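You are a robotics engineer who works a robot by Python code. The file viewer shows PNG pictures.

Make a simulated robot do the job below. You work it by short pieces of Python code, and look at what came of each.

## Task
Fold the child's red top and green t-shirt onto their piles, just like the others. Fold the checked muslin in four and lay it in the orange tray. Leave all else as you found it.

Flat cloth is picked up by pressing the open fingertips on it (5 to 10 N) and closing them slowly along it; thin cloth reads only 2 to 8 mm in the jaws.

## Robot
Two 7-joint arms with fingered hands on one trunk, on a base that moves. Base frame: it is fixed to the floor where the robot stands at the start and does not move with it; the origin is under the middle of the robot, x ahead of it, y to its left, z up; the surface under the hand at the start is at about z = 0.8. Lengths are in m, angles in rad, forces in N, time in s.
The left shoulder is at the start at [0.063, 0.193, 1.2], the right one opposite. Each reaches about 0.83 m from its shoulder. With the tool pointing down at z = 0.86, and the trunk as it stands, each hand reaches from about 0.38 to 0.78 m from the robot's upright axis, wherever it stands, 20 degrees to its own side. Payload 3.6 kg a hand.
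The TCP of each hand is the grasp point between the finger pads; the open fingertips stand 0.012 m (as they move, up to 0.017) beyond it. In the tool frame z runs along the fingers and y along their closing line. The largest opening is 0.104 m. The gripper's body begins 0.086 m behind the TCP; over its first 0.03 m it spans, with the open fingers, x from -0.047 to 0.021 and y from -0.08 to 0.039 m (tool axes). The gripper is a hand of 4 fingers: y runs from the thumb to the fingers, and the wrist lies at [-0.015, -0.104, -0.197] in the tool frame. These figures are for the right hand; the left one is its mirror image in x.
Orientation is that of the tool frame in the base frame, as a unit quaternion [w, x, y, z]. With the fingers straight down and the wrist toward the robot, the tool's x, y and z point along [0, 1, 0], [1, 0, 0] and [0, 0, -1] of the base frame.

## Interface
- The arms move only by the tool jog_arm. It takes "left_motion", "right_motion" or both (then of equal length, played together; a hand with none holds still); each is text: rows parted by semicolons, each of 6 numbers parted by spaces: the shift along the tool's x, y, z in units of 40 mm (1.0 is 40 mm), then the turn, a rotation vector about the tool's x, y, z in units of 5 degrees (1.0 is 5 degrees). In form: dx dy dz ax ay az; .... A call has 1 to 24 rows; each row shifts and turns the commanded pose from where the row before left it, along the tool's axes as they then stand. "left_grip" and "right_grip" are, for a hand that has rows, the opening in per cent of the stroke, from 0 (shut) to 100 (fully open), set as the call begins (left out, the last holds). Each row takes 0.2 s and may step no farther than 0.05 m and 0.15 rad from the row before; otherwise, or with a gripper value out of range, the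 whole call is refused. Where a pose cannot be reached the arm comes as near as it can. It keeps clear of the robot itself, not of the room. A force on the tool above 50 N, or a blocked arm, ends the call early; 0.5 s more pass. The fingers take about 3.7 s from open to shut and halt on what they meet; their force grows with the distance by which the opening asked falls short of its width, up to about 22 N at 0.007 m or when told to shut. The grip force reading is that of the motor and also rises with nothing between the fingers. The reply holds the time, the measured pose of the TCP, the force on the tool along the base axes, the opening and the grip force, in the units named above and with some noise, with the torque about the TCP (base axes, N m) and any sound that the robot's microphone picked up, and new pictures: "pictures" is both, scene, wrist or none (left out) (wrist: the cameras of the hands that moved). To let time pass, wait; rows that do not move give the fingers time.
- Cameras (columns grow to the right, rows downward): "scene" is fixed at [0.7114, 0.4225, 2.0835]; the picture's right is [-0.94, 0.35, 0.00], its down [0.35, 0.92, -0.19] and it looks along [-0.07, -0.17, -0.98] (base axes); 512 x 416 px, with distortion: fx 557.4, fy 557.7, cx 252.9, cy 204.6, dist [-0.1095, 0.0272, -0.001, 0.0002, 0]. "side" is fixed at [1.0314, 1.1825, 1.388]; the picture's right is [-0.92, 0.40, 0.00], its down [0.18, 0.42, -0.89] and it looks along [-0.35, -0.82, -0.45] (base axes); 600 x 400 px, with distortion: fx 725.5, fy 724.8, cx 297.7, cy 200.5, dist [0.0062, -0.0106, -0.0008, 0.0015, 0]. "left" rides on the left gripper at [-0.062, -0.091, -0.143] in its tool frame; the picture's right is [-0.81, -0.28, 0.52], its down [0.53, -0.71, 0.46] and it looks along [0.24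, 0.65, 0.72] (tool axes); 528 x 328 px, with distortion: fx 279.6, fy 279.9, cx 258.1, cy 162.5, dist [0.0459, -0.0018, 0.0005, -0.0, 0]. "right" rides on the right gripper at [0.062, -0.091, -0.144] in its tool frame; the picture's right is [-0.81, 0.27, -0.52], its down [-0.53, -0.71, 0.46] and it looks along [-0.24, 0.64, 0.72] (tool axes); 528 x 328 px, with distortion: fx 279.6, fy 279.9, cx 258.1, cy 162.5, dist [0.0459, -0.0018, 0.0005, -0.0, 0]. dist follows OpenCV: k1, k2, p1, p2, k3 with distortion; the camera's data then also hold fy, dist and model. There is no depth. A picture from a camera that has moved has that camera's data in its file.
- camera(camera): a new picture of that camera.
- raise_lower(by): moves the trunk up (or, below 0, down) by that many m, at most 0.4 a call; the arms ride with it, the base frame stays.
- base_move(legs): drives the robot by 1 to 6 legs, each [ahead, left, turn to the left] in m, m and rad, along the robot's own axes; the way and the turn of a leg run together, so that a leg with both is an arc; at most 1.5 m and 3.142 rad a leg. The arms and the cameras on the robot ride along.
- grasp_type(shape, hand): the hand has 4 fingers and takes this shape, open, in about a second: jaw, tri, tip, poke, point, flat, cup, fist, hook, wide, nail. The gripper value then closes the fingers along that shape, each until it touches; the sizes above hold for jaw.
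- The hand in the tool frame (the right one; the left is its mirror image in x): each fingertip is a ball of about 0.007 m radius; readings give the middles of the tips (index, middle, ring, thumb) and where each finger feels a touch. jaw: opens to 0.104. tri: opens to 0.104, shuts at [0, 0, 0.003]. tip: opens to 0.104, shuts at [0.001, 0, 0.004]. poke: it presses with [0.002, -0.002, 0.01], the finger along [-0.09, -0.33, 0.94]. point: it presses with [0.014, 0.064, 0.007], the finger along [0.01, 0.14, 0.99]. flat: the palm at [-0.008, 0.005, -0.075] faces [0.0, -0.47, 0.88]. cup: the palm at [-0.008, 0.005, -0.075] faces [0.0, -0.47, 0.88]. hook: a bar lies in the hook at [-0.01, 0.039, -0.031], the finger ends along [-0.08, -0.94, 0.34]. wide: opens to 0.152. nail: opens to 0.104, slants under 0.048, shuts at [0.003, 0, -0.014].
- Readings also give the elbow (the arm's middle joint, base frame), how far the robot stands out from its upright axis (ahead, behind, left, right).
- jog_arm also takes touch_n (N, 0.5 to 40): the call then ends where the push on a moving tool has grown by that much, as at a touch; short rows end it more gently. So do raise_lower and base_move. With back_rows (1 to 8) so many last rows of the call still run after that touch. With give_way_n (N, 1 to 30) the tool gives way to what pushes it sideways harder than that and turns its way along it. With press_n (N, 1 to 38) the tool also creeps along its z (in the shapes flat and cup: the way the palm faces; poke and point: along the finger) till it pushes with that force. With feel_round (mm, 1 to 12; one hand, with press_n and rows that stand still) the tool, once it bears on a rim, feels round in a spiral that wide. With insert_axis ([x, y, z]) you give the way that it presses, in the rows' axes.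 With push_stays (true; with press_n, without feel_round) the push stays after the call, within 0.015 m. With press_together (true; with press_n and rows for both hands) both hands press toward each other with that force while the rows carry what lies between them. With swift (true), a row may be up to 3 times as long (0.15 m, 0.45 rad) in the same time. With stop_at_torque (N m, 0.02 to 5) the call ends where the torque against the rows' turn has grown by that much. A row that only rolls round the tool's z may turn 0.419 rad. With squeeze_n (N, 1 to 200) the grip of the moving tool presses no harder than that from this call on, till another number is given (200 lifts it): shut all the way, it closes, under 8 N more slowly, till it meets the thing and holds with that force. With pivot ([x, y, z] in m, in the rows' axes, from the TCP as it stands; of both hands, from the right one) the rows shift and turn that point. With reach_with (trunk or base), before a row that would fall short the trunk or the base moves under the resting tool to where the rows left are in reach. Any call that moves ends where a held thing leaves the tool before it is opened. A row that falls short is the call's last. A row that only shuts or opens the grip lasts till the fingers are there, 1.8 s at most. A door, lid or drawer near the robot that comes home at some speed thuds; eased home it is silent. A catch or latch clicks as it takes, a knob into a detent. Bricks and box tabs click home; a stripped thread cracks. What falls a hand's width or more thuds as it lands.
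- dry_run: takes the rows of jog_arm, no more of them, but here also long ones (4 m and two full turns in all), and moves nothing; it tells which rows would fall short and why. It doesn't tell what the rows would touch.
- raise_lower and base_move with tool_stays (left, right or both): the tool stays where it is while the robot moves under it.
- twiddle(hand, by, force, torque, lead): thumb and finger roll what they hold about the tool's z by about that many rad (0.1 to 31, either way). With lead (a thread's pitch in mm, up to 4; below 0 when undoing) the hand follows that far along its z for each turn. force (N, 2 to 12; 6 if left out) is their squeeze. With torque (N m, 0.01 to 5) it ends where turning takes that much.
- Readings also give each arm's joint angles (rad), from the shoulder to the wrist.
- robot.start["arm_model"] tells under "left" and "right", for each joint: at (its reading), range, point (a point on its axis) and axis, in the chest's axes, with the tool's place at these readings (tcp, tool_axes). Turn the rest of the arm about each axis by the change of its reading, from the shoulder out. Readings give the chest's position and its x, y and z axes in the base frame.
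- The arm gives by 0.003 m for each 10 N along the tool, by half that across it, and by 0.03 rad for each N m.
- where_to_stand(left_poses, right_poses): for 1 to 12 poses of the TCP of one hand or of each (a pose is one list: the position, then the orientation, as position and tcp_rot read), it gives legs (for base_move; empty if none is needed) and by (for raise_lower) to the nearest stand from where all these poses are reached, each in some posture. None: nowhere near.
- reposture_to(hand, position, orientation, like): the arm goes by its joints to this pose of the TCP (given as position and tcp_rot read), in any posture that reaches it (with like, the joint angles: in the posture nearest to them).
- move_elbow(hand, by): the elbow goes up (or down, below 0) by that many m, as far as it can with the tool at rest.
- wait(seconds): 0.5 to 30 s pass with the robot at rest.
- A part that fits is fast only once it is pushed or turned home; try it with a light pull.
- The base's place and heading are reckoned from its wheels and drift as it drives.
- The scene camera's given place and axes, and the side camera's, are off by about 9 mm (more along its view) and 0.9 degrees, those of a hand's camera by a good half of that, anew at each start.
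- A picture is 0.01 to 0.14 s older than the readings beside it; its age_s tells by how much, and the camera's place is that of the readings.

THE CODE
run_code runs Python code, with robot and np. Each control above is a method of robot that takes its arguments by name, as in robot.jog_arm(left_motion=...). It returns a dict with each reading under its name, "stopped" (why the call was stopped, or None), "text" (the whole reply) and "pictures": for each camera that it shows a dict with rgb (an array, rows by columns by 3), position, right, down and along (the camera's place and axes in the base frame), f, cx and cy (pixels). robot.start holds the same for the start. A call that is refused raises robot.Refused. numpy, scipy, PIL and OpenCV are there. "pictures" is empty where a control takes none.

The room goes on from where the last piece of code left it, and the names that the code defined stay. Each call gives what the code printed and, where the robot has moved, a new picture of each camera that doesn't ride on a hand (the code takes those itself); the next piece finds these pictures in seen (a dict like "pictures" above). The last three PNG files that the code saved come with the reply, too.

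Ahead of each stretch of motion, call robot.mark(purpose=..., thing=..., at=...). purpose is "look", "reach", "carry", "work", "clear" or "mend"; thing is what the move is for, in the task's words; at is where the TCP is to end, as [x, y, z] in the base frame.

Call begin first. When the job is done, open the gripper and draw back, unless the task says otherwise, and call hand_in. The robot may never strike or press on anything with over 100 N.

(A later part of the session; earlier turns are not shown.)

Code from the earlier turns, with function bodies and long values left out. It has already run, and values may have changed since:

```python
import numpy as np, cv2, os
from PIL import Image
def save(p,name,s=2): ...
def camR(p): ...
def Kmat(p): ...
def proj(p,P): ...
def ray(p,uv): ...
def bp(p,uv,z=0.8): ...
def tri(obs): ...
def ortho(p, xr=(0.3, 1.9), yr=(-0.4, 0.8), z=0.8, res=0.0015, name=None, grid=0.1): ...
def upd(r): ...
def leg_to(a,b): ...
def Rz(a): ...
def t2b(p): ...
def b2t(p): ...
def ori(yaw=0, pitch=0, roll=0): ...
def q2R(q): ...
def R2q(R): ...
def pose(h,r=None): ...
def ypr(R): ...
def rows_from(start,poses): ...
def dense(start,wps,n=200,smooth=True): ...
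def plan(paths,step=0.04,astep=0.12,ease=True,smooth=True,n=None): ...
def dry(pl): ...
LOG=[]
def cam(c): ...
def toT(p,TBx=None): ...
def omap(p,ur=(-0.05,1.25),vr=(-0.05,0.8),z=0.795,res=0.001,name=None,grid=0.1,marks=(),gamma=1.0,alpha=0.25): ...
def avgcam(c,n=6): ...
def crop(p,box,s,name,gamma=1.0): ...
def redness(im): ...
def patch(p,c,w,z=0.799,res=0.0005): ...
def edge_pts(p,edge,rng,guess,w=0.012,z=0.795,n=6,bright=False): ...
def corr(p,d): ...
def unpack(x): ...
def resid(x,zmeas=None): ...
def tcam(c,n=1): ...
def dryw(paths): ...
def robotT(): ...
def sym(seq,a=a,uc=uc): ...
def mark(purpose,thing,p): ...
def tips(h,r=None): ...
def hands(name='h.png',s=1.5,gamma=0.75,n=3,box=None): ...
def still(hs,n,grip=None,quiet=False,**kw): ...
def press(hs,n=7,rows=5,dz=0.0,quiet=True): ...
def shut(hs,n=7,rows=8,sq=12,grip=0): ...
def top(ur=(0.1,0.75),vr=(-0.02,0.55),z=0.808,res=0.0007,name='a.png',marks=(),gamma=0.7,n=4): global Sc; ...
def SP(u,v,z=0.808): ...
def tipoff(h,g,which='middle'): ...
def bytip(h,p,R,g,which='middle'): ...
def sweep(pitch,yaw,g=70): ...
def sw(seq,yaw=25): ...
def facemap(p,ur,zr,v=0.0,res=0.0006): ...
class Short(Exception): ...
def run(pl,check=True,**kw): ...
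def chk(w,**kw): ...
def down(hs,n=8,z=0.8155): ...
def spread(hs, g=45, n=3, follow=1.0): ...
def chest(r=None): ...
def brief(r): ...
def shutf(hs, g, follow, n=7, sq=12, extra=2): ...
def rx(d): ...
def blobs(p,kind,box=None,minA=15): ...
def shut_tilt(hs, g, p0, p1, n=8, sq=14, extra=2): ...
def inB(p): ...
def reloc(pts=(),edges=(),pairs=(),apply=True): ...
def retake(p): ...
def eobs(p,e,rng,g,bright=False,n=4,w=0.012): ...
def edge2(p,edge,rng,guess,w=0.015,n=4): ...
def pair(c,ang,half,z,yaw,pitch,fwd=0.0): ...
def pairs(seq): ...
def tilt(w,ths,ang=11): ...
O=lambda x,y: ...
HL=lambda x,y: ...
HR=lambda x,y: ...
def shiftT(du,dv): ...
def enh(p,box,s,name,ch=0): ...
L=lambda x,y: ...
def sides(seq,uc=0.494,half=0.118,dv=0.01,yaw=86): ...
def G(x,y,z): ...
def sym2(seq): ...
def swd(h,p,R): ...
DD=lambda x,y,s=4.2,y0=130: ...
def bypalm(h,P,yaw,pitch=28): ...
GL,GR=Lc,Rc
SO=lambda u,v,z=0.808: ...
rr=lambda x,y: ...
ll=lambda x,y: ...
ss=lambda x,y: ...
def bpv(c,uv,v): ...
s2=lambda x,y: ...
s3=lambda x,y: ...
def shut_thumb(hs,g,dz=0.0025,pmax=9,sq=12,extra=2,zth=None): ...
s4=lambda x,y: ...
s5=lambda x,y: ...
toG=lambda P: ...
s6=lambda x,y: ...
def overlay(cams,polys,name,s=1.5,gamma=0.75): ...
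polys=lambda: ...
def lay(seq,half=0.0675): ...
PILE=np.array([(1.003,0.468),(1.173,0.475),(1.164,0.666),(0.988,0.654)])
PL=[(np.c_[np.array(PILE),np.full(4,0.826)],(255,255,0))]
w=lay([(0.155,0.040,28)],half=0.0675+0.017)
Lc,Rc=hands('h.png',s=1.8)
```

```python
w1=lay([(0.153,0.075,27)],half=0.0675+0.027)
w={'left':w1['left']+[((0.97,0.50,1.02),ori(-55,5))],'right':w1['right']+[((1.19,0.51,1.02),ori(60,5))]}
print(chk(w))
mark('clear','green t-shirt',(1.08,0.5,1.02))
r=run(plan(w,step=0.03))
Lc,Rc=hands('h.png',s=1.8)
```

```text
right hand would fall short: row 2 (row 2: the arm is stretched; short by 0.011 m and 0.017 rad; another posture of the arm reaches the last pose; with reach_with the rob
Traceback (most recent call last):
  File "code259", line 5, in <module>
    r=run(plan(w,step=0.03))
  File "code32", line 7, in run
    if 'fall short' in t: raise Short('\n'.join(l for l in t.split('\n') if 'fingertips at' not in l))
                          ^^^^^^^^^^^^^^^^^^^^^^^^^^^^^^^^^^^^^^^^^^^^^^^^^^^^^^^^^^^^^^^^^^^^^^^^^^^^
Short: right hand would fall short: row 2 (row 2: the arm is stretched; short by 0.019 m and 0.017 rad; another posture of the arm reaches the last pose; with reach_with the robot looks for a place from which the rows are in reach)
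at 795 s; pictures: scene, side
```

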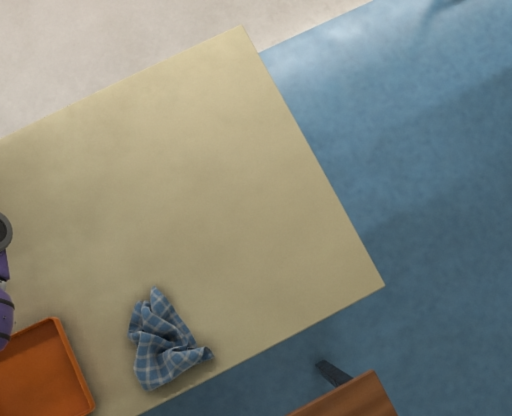

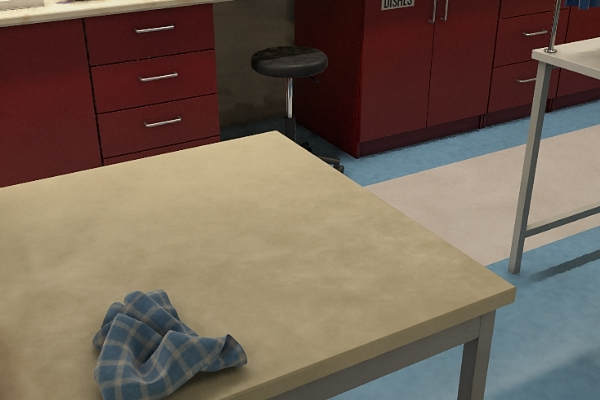

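```python
w1=lay([(0.138,0.075,27)],half=0.0675+0.02)
w={'left':w1['left']+[((0.97,0.50,1.01),ori(-55,10))],'right':w1['right']+[((1.18,0.50,1.01),ori(60,10))]}
for h in w: print([swd(h,p,R) for p,R in w[h]])
print(chk(w,step=0.03))
r=run(plan(w,step=0.03))
Lc,Rc=hands('h.png',s=1.8)
```

```text
[0.553, 0.501]
[0.59, 0.517]
every row is in reach
t=797.2 stopped=None
  left: p=[0.9691 0.5    1.0104] ypr=[-54.8  10.3   0. ] F=[-0.1  0.   0.2] open=0.04 grip=0.1
  right: p=[1.1813 0.5002 1.0103] ypr=[59.8 10.  -0.2] F=[0.4 0.5 0.2] open=0.0389 grip=0.0 
  left joints allow a turn about the tool's z of: [1.047, -2.443] | right joints allow a turn about the tool's z of: [3.316, -0.873] | stops so far: 1
  elbows [0.687 0.265 1.013] [1.353 0.203 1.031] trunk [-0.277, 0.259]
at 797 s; pictures: scene, side, h.png
```

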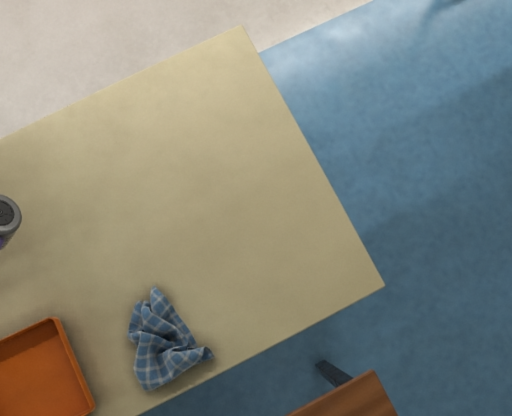

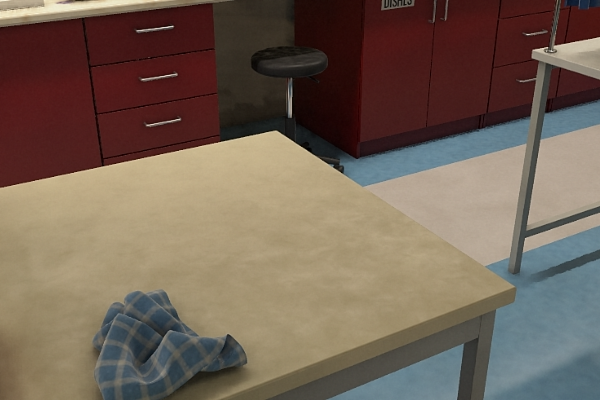

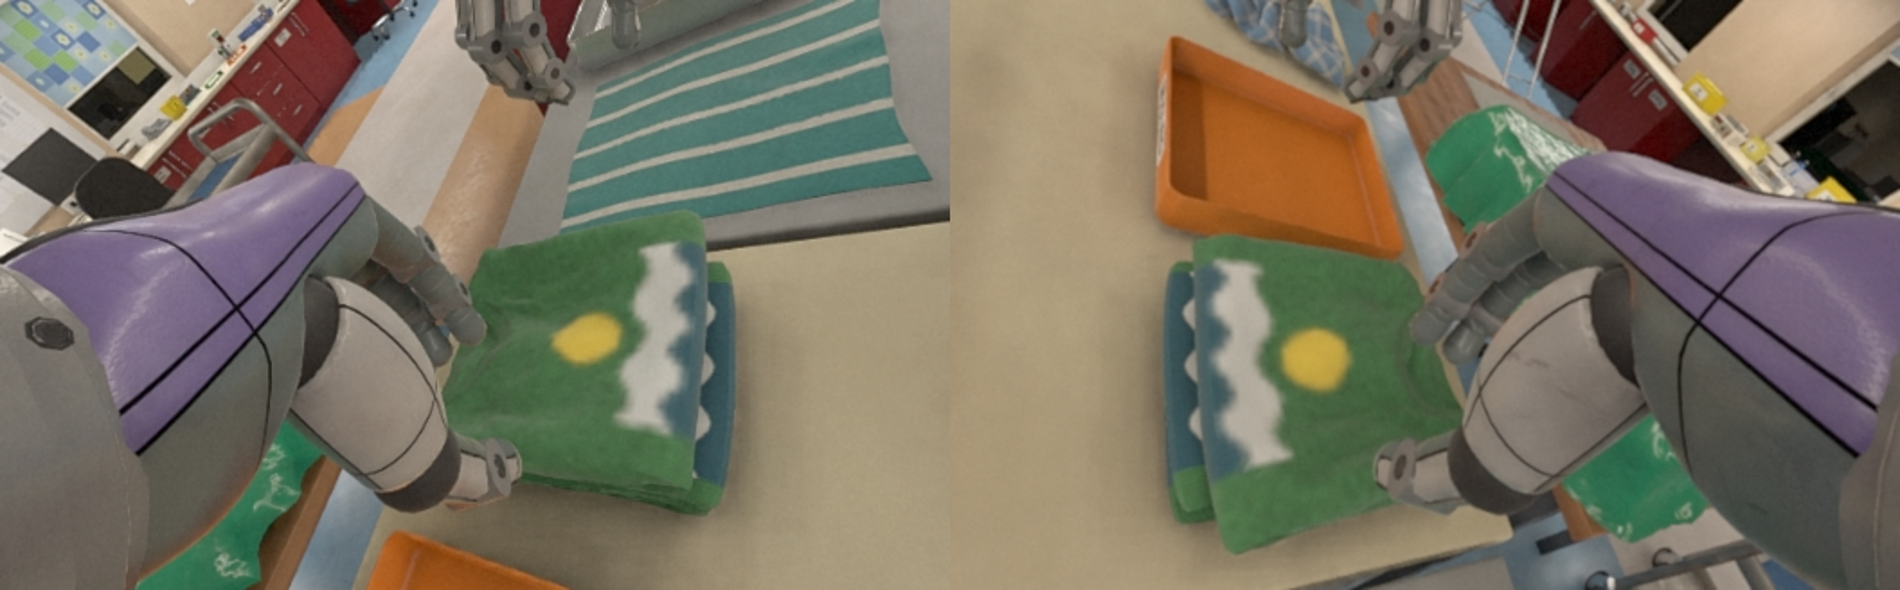

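```python
def T2(a,b,s=1.8): return tri([(Lc,(np.array(a)+0.5)/s-0.5),(Rc,(np.array(b)-[528*s,0]+0.5)/s-0.5)])
for nm,a,b in [('shirtNR',(692,216),(1232,546)),('shirtNL',(686,483),(1200,240)),('pileNR',(724,266),(1180,512)),('pileNL',(716,500),(1175,266)),('sun',(587,338),(1316,359)),('printNL',(688,438),(1203,265)),('printNR',(697,243),(1212,483)),('whiteL',(617,417),(1258,266)),('whiteR',(642,250),(1287,455))]:
    print(nm,T2(a,b))
enh(Lc,(230,100,430,300),4,'a.png'); enh(Rc,(100,110,300,320),4,'b.png')
```

```text
shirtNR (array([1.191 , 0.4863, 0.8576]), [np.float64(0.002521417928951722), np.float64(0.002521417928951695)])
shirtNL (array([0.9947, 0.4716, 0.8609]), [np.float64(0.00038984275769138516), np.float64(0.0003898427576913505)])
pileNR (array([1.1642, 0.4696, 0.829 ]), [np.float64(0.0023575977600757635), np.float64(0.0023575977600757397)])
pileNL (array([0.9973, 0.4639, 0.8321]), [np.float64(0.00032260078983200864), np.float64(0.0003226007898319518)])
sun (array([1.0836, 0.5454, 0.8622]), [np.float64(0.0007235197666926645), np.float64(0.000723519766692588)])
printNL (array([1.0183, 0.4723, 0.863 ]), [np.float64(0.0003186674372079825), np.float64(0.0003186674372079019)])
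printNR (array([1.1604, 0.4776, 0.8611]), [np.float64(0.003681667155744263), np.float64(0.0036816671557443263)])
whiteL (array([1.021 , 0.5061, 0.8755]), [np.float64(0.0013131812888226154), np.float64(0.001313181288822564)])
whiteR (array([1.1519, 0.5132, 0.8709]), [np.float64(0.0016495971856658254), np.float64(0.0016495971856657927)])
at 797 s; pictures: a.png, b.png
```

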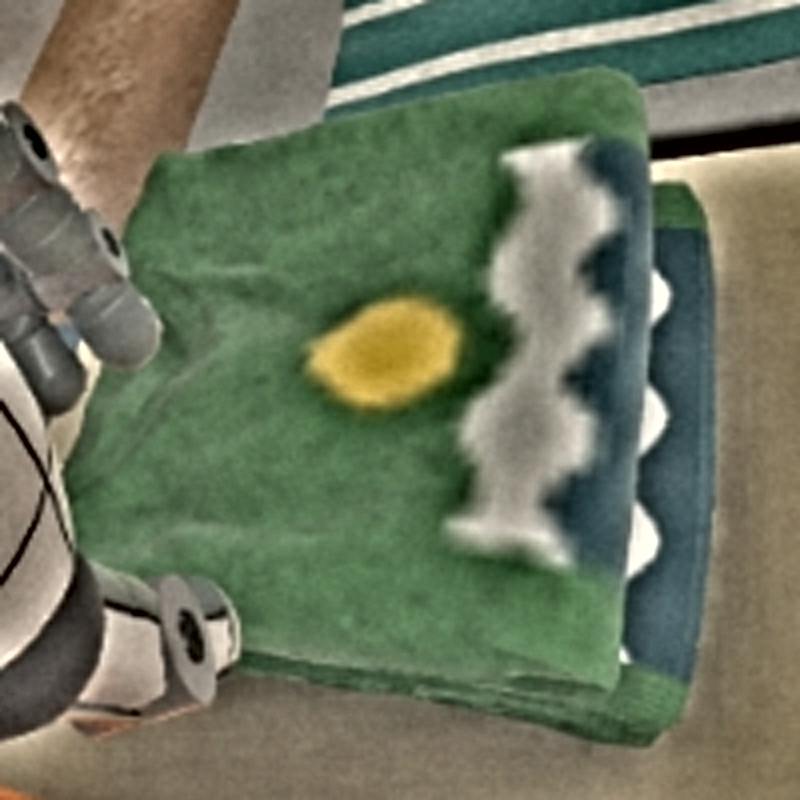

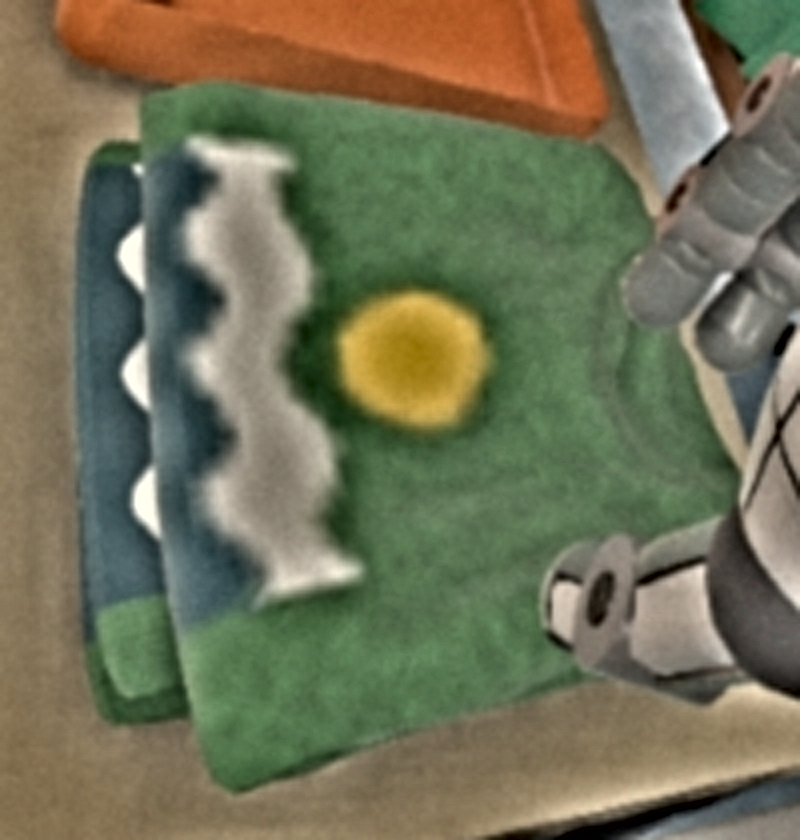

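```python
import linecache
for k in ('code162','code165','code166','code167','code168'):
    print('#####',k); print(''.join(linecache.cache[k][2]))
for i in (189,190): print(LOG[i])
```

```text
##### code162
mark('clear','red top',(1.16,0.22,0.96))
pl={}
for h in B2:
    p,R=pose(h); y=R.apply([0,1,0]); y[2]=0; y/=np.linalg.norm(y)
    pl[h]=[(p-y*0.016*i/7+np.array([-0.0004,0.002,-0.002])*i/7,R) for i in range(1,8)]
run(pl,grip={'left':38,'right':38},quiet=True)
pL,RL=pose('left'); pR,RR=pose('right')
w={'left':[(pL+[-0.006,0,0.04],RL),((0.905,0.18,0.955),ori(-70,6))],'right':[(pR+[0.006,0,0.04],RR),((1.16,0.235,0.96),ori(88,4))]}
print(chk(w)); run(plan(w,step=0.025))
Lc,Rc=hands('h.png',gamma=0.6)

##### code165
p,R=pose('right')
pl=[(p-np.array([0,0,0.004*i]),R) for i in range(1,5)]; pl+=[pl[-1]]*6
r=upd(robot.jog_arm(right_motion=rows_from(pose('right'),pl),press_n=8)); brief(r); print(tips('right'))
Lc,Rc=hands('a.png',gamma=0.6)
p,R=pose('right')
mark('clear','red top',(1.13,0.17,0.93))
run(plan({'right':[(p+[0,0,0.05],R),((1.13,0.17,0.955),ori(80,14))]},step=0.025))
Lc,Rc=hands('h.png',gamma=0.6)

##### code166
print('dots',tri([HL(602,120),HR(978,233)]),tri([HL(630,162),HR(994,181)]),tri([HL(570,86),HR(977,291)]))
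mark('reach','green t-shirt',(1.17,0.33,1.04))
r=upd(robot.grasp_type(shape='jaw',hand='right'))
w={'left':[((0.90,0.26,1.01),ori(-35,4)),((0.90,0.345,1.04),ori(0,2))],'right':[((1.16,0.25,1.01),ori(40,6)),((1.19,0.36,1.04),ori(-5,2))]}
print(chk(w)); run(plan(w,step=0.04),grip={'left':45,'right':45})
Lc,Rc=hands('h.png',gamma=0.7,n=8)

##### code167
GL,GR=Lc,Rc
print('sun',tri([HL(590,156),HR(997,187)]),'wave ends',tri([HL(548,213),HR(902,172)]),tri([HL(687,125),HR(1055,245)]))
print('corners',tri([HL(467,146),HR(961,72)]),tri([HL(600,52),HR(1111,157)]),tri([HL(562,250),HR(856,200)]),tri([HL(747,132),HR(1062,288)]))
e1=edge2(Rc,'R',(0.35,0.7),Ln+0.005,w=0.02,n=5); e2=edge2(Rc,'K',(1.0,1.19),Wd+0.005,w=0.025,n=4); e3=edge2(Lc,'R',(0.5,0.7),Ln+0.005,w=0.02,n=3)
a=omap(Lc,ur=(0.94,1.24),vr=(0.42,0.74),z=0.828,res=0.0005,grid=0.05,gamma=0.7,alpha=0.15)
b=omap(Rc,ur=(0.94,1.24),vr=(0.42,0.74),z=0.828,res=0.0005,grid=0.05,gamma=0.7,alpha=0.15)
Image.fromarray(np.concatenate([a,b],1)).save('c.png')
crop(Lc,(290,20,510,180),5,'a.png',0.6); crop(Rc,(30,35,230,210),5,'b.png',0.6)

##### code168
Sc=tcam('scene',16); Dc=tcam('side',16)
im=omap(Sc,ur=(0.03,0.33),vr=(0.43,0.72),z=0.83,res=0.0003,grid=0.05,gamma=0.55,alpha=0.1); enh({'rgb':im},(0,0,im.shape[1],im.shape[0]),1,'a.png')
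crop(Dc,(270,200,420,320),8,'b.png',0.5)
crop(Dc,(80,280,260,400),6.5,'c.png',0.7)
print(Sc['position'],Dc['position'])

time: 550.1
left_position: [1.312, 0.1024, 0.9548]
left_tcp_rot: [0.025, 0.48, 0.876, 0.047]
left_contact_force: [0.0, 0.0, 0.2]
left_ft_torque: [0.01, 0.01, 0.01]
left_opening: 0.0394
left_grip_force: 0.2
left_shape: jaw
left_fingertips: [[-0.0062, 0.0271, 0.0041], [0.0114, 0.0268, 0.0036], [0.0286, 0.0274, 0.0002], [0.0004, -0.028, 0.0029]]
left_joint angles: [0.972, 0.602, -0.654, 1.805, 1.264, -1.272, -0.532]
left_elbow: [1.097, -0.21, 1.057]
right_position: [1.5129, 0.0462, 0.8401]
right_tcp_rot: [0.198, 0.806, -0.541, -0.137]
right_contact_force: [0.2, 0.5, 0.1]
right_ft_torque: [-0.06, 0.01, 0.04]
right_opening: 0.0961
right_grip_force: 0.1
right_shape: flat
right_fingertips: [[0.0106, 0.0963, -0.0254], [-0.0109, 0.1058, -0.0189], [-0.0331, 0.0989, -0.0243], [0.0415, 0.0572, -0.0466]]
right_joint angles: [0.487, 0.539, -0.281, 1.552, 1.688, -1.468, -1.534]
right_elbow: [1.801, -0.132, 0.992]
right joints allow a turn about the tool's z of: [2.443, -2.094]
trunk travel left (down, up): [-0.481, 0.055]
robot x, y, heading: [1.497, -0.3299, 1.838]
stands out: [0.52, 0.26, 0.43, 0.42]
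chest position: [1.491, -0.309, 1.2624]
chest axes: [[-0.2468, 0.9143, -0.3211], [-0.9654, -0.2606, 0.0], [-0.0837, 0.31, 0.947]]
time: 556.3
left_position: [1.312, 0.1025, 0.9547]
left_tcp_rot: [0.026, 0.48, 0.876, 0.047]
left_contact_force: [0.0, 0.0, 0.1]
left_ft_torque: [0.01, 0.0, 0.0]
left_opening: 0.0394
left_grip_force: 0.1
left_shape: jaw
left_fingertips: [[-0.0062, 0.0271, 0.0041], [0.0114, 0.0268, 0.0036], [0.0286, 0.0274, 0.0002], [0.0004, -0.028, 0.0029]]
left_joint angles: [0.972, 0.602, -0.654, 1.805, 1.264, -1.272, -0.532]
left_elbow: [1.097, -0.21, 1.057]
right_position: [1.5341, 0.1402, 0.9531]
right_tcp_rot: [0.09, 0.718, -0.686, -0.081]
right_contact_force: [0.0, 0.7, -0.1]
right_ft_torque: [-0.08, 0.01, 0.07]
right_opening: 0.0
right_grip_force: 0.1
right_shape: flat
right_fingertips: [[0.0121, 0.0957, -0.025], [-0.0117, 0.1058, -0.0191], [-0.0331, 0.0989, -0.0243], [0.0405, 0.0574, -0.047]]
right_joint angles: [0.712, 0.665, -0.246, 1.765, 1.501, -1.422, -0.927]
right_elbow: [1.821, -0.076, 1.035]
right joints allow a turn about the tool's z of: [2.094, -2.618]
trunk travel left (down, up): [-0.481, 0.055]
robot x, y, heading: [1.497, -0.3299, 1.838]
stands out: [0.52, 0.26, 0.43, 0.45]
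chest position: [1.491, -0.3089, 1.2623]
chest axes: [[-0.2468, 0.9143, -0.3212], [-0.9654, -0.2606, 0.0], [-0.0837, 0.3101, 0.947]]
at 797 s; pictures: none, as the robot has not moved
```

```python
def B(c,uv,z,s=1.8,off=0): return np.round(bp(c,(np.array(uv)-[off,0]+0.5)/s-0.5,z),3)
for z in (0.835,0.845,0.855):
    print(z,'farR',B(Lc,(487,252),z),'farR2',B(Lc,(470,285),z),'collar',B(Lc,(447,385),z),'| farL',B(Rc,(1402,262),z,off=950.4),'farL2',B(Rc,(1425,292),z,off=950.4),'collar',B(Rc,(1445,372),z,off=950.4),B(Rc,(1463,412),z,off=950.4),'neck',B(Rc,(1398,362),z,off=950.4))
mk=[tuple(p) for p in PILE]
a=omap(Lc,ur=(0.94,1.24),vr=(0.42,0.74),z=0.85,res=0.0005,grid=0.05,gamma=0.7,alpha=0.15,marks=mk)
b=omap(Rc,ur=(0.94,1.24),vr=(0.42,0.74),z=0.85,res=0.0005,grid=0.05,gamma=0.7,alpha=0.15,marks=mk)
Image.fromarray(np.concatenate([a,b],1)).save('c.png')
a=omap(GL,ur=(0.94,1.24),vr=(0.42,0.74),z=0.828,res=0.0005,grid=0.05,gamma=0.7,alpha=0.15,marks=mk)
b=omap(GR,ur=(0.94,1.24),vr=(0.42,0.74),z=0.828,res=0.0005,grid=0.05,gamma=0.7,alpha=0.15,marks=mk)
Image.fromarray(np.concatenate([a,b],1)).save('b.png')
```

```text
0.835 farR [1.211 0.702 0.835] farR2 [1.168 0.707 0.835] collar [1.054 0.687 0.835] | farL [0.946 0.677 0.835] farL2 [0.981 0.696 0.835] collar [1.071 0.688 0.835] [1.11  0.694 0.835] neck [1.065 0.638 0.835]
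0.845 farR [1.201 0.692 0.845] farR2 [1.159 0.697 0.845] collar [1.05  0.677 0.845] | farL [0.956 0.668 0.845] farL2 [0.99  0.685 0.845] collar [1.077 0.678 0.845] [1.114 0.684 0.845] neck [1.071 0.629 0.845]
0.855 farR [1.191 0.681 0.855] farR2 [1.151 0.686 0.855] collar [1.045 0.667 0.855] | farL [0.966 0.658 0.855] farL2 [0.999 0.675 0.855] collar [1.083 0.668 0.855] [1.119 0.674 0.855] neck [1.077 0.621 0.855]
at 797 s; pictures: c.png, b.png
```

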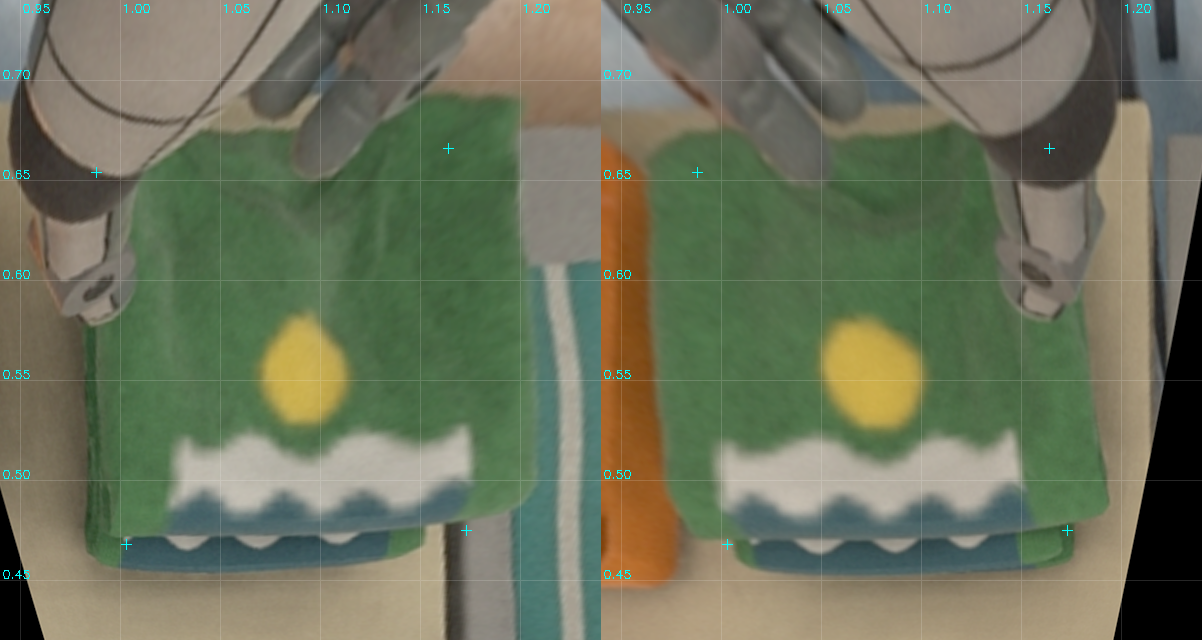

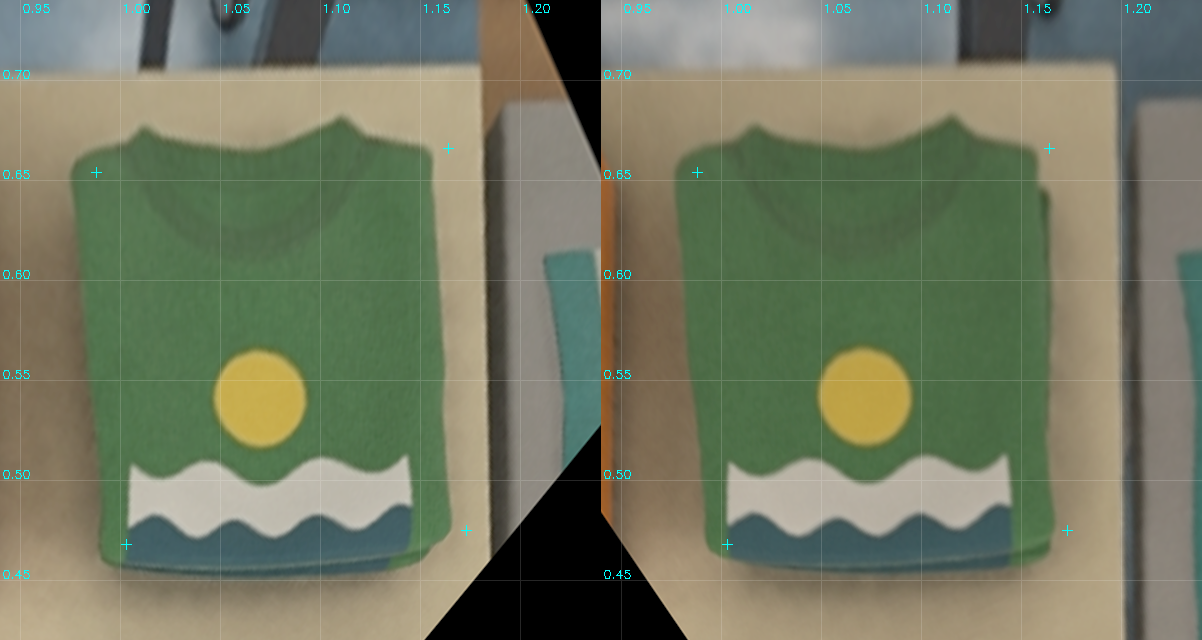

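```python
for yaw in (92,85,78,70):
    d=np.array([-np.sin(np.radians(yaw)),np.cos(np.radians(yaw)),0]); P=np.array([1.09,0.512,0])-0.055*d
    w={'right':[bypalm('right',P+[0.03,0,0.97],(yaw+60)/2,20),bypalm('right',P+[0,0,0.895],yaw),bypalm('right',P+[0,0,0.845],yaw)]}
    print(yaw,np.round(w['right'][-1][0],3),[swd('right',*x) for x in w['right']],chk(w))
```

```text
92 [1.114 0.505 0.776] [0.541, 0.583, 0.593] every row is in reach
85 [1.113 0.502 0.776] [0.526, 0.559, 0.57] every row is in reach
78 [1.112 0.499 0.776] [0.511, 0.534, 0.545] every row is in reach
70 [1.11  0.496 0.776] [0.493, 0.506, 0.518] every row is in reach
at 797 s; pictures: scene, side
```

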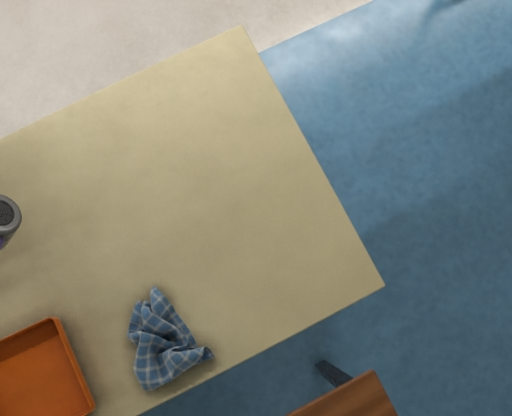

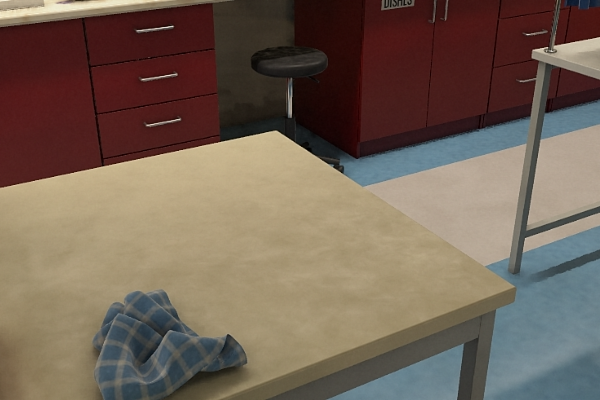

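```python
yaw=90; d=np.array([-np.sin(np.radians(yaw)),np.cos(np.radians(yaw)),0]); P=np.array([1.09,0.514,0])-0.055*d
mark('work','green t-shirt',bypalm('right',P+[0,0,0.85],yaw)[0])
r=upd(robot.grasp_type(shape='flat',hand='right'))
t1=bypalm('right',P+[0,0,0.89],yaw); print('tips there',t1[0]+t1[1].apply(np.array(r['right_fingertips'])))
w={'right':[bypalm('right',P+[0.02,-0.005,0.965],80,22),t1]}
print(chk(w)); run(plan(w,step=0.03))
Lc,Rc=hands('h.png',s=1.8)
```

```text
tips there [[1.0416 0.494  0.8851]
 [1.0332 0.5168 0.8796]
 [1.041  0.5385 0.8836]
 [1.0876 0.4609 0.8869]]
every row is in reach
t=800.3 stopped=None
  left: p=[0.9695 0.5002 1.0103] ypr=[-55.1  10.3   0.1] F=[0.  0.  0.3] open=0.04 grip=0.0
  right: p=[1.1137 0.5062 0.821 ] ypr=[90.1 28.   0. ] F=[ 0.8  0.6 -0.2] open=0.0 grip=0.0 
  right joints allow a turn about the tool's z of: [3.84, -0.175] | stops so far: 1
  elbows [0.688 0.265 1.013] [1.281 0.233 0.942] trunk [-0.277, 0.259]
at 800 s; pictures: scene, side, h.png
```

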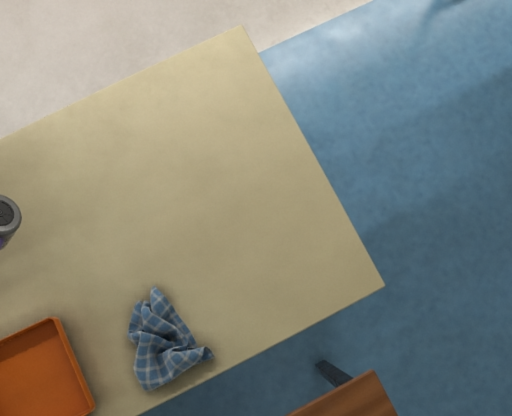

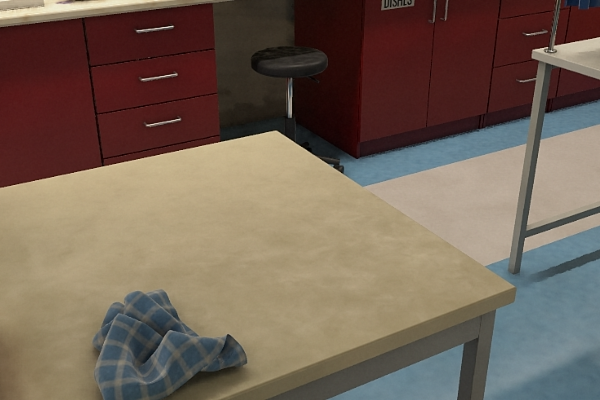

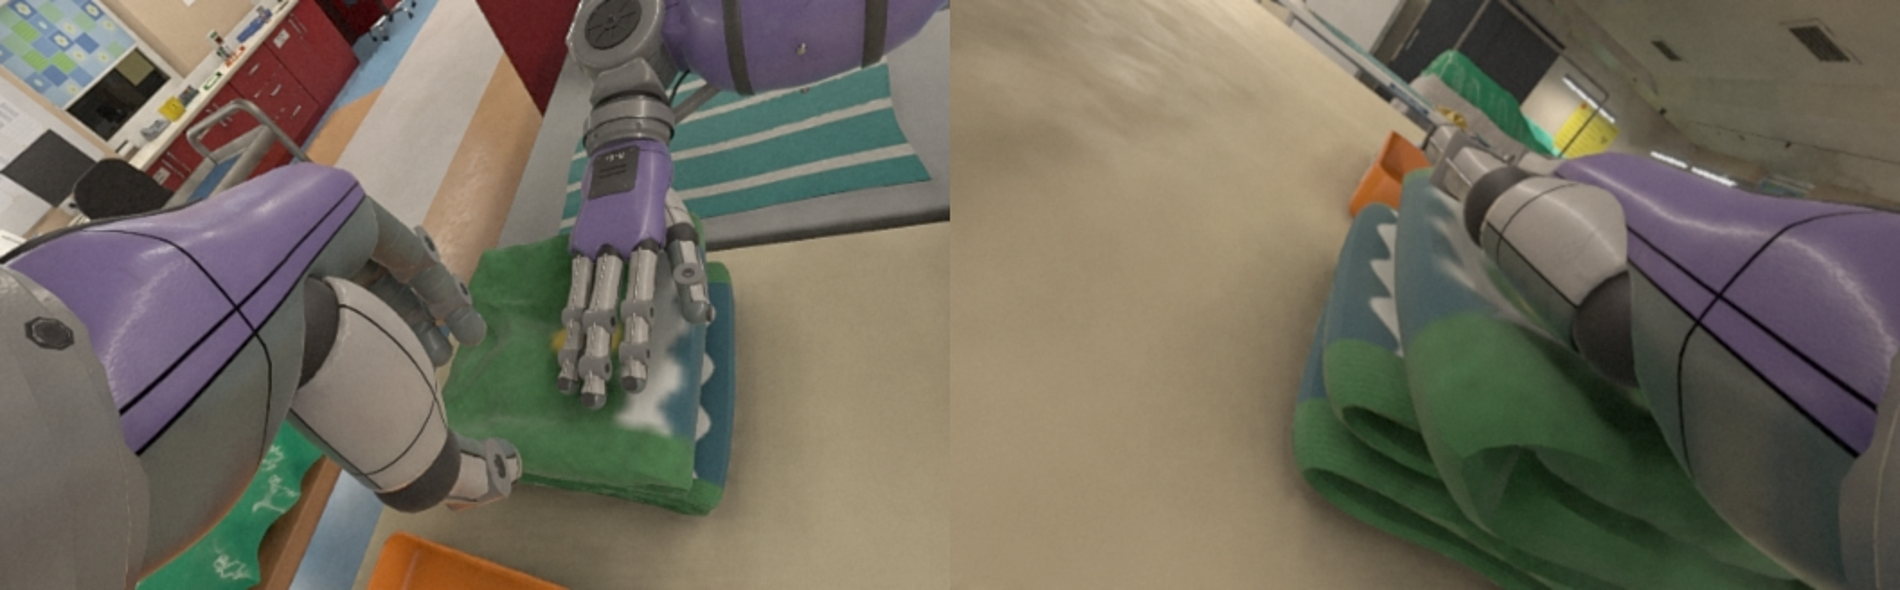

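```python
p,R=pose('right')
pl=[(p-np.array([0,0,0.005*i]),R) for i in range(1,5)]; pl+=[pl[-1]]*5
r=upd(robot.jog_arm(right_motion=rows_from(pose('right'),pl),press_n=8)); LOG.append(r['text']); brief(r); print(tips('right'))
La,Ra=hands('a.png',s=1.8)
p,R=pose('right')
mark('clear','green t-shirt',(1.15,0.47,0.96))
w={'right':[(p+[0,0,0.06],R),((1.15,0.47,0.96),ori(65,14))]}; print(chk(w))
run(plan(w,step=0.03))
Lc,Rc=hands('h.png',s=1.8)
```

```text
t=802.6 stopped=None
  left: p=[0.9694 0.4997 1.0104] ypr=[-55.1  10.3   0.1] F=[-0.  -0.1  0.3] open=0.04 grip=0.0
  right: p=[1.1137 0.5066 0.7908] ypr=[90.1 28.   0. ] F=[1.5 0.3 7.7] open=0.0961 grip=0.1 
  right joints allow a turn about the tool's z of: [3.84, -0.175] | stops so far: 1
  elbows [0.688 0.265 1.013] [1.271 0.235 0.934] trunk [-0.277, 0.259]
[[1.0407 0.4941 0.8585]
 [1.0284 0.5167 0.859 ]
 [1.0389 0.5391 0.8583]
 [1.0867 0.4669 0.8587]]
every row is in reach
t=804.9 stopped=None
  left: p=[0.9694 0.5002 1.0101] ypr=[-55.   10.3   0. ] F=[0.  0.  0.2] open=0.04 grip=0.0
  right: p=[1.1504 0.4692 0.9568] ypr=[65.1 13.8 -0.2] F=[0.3 0.4 0. ] open=0.0 grip=0.1 
  right joints allow a turn about the tool's z of: [3.84, -1.222] | stops so far: 1
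  elbows [0.687 0.265 1.012] [1.371 0.177 0.987] trunk [-0.277, 0.259]
at 805 s; pictures: scene, side, a.png, h.png
```

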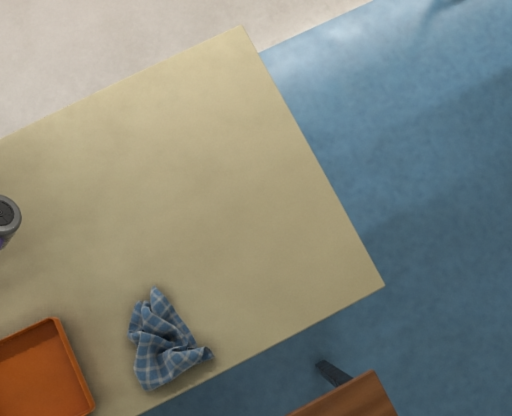

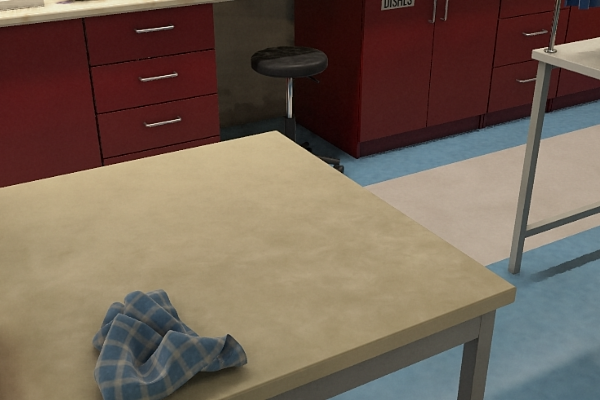

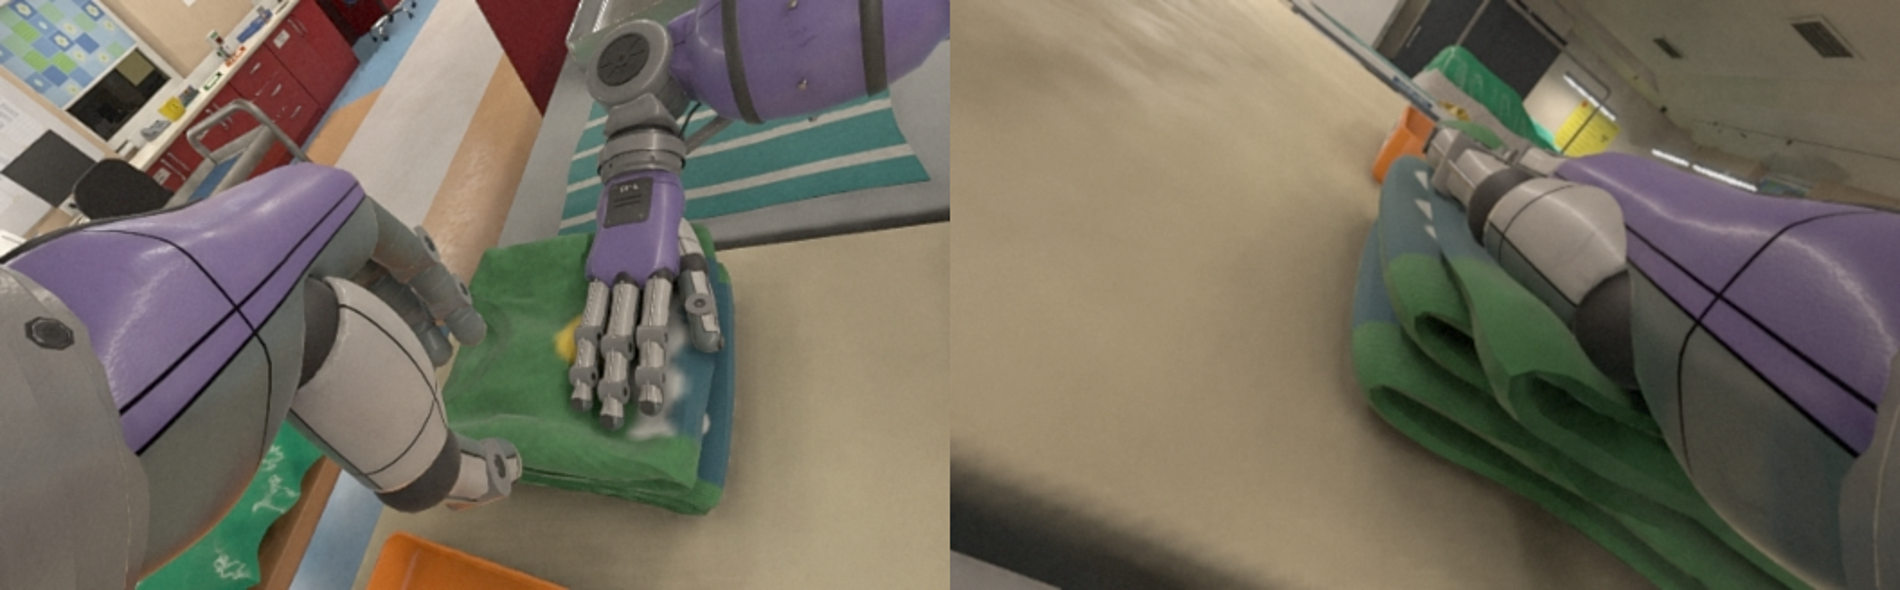

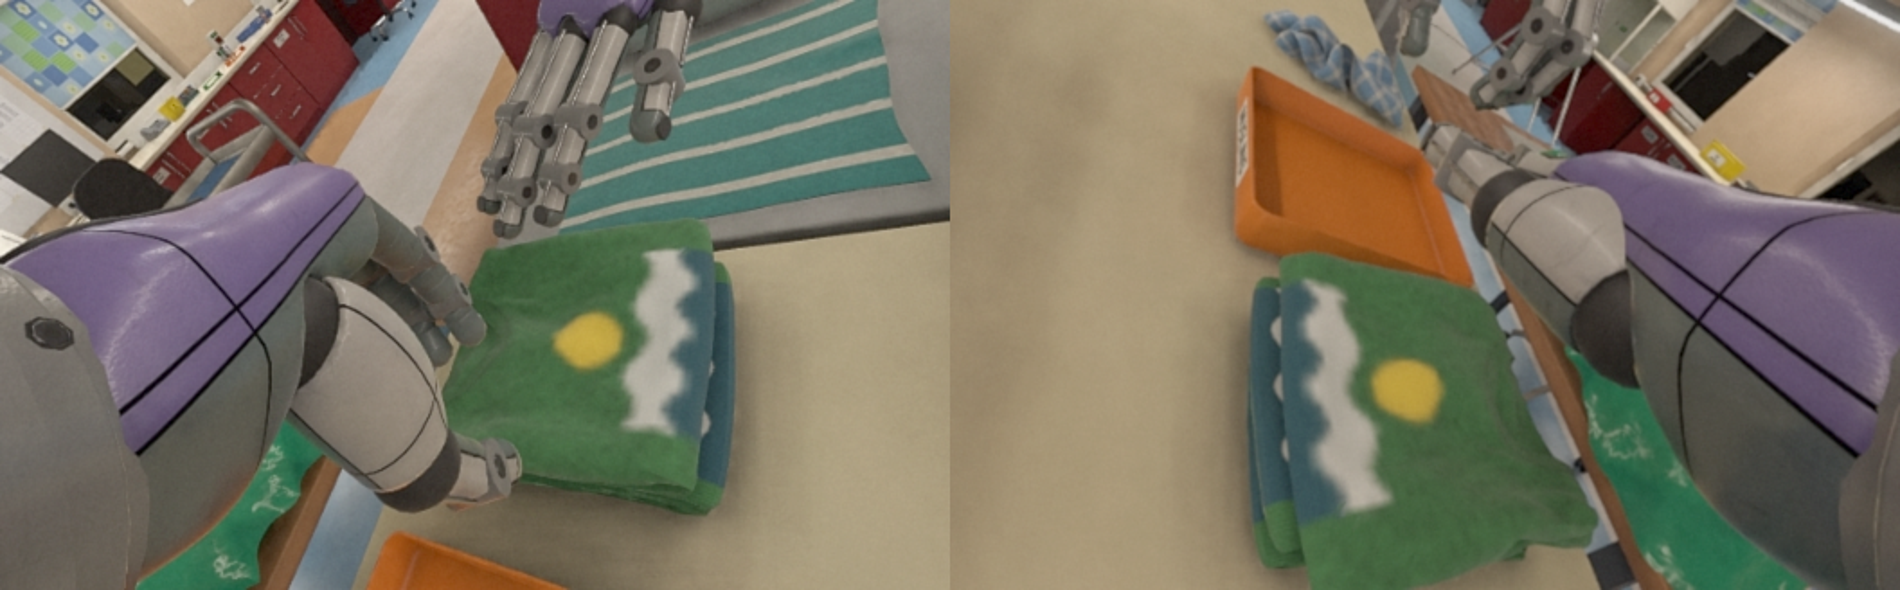

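```python
print('whiteL',T2((623,420),(1340,292)),'whiteR',T2((645,255),(1390,500)))
Sc=tcam('scene',24); Dc=tcam('side',24)
im=omap(Sc,ur=(0.38,0.66),vr=(0.46,0.74),z=0.82,res=0.00028,grid=0.05,gamma=0.6,alpha=0.1); Image.fromarray(im).save('a.png')
crop(Dc,(80,280,260,400),8,'b.png',0.65)
enh(Dc,(80,280,260,400),8,'c.png')
print(Sc['position'],Dc['position'])
```

```text
whiteL (array([1.0225, 0.5043, 0.8672]), [np.float64(0.0027312762102406594), np.float64(0.0027312762102405744)]) whiteR (array([1.1537, 0.5144, 0.8635]), [np.float64(0.0005818714081883686), np.float64(0.0005818714081885474)])
[0.303  0.6396 2.0865] [0.7225 1.3519 1.3956]
at 805 s; pictures: a.png, b.png, c.png
```

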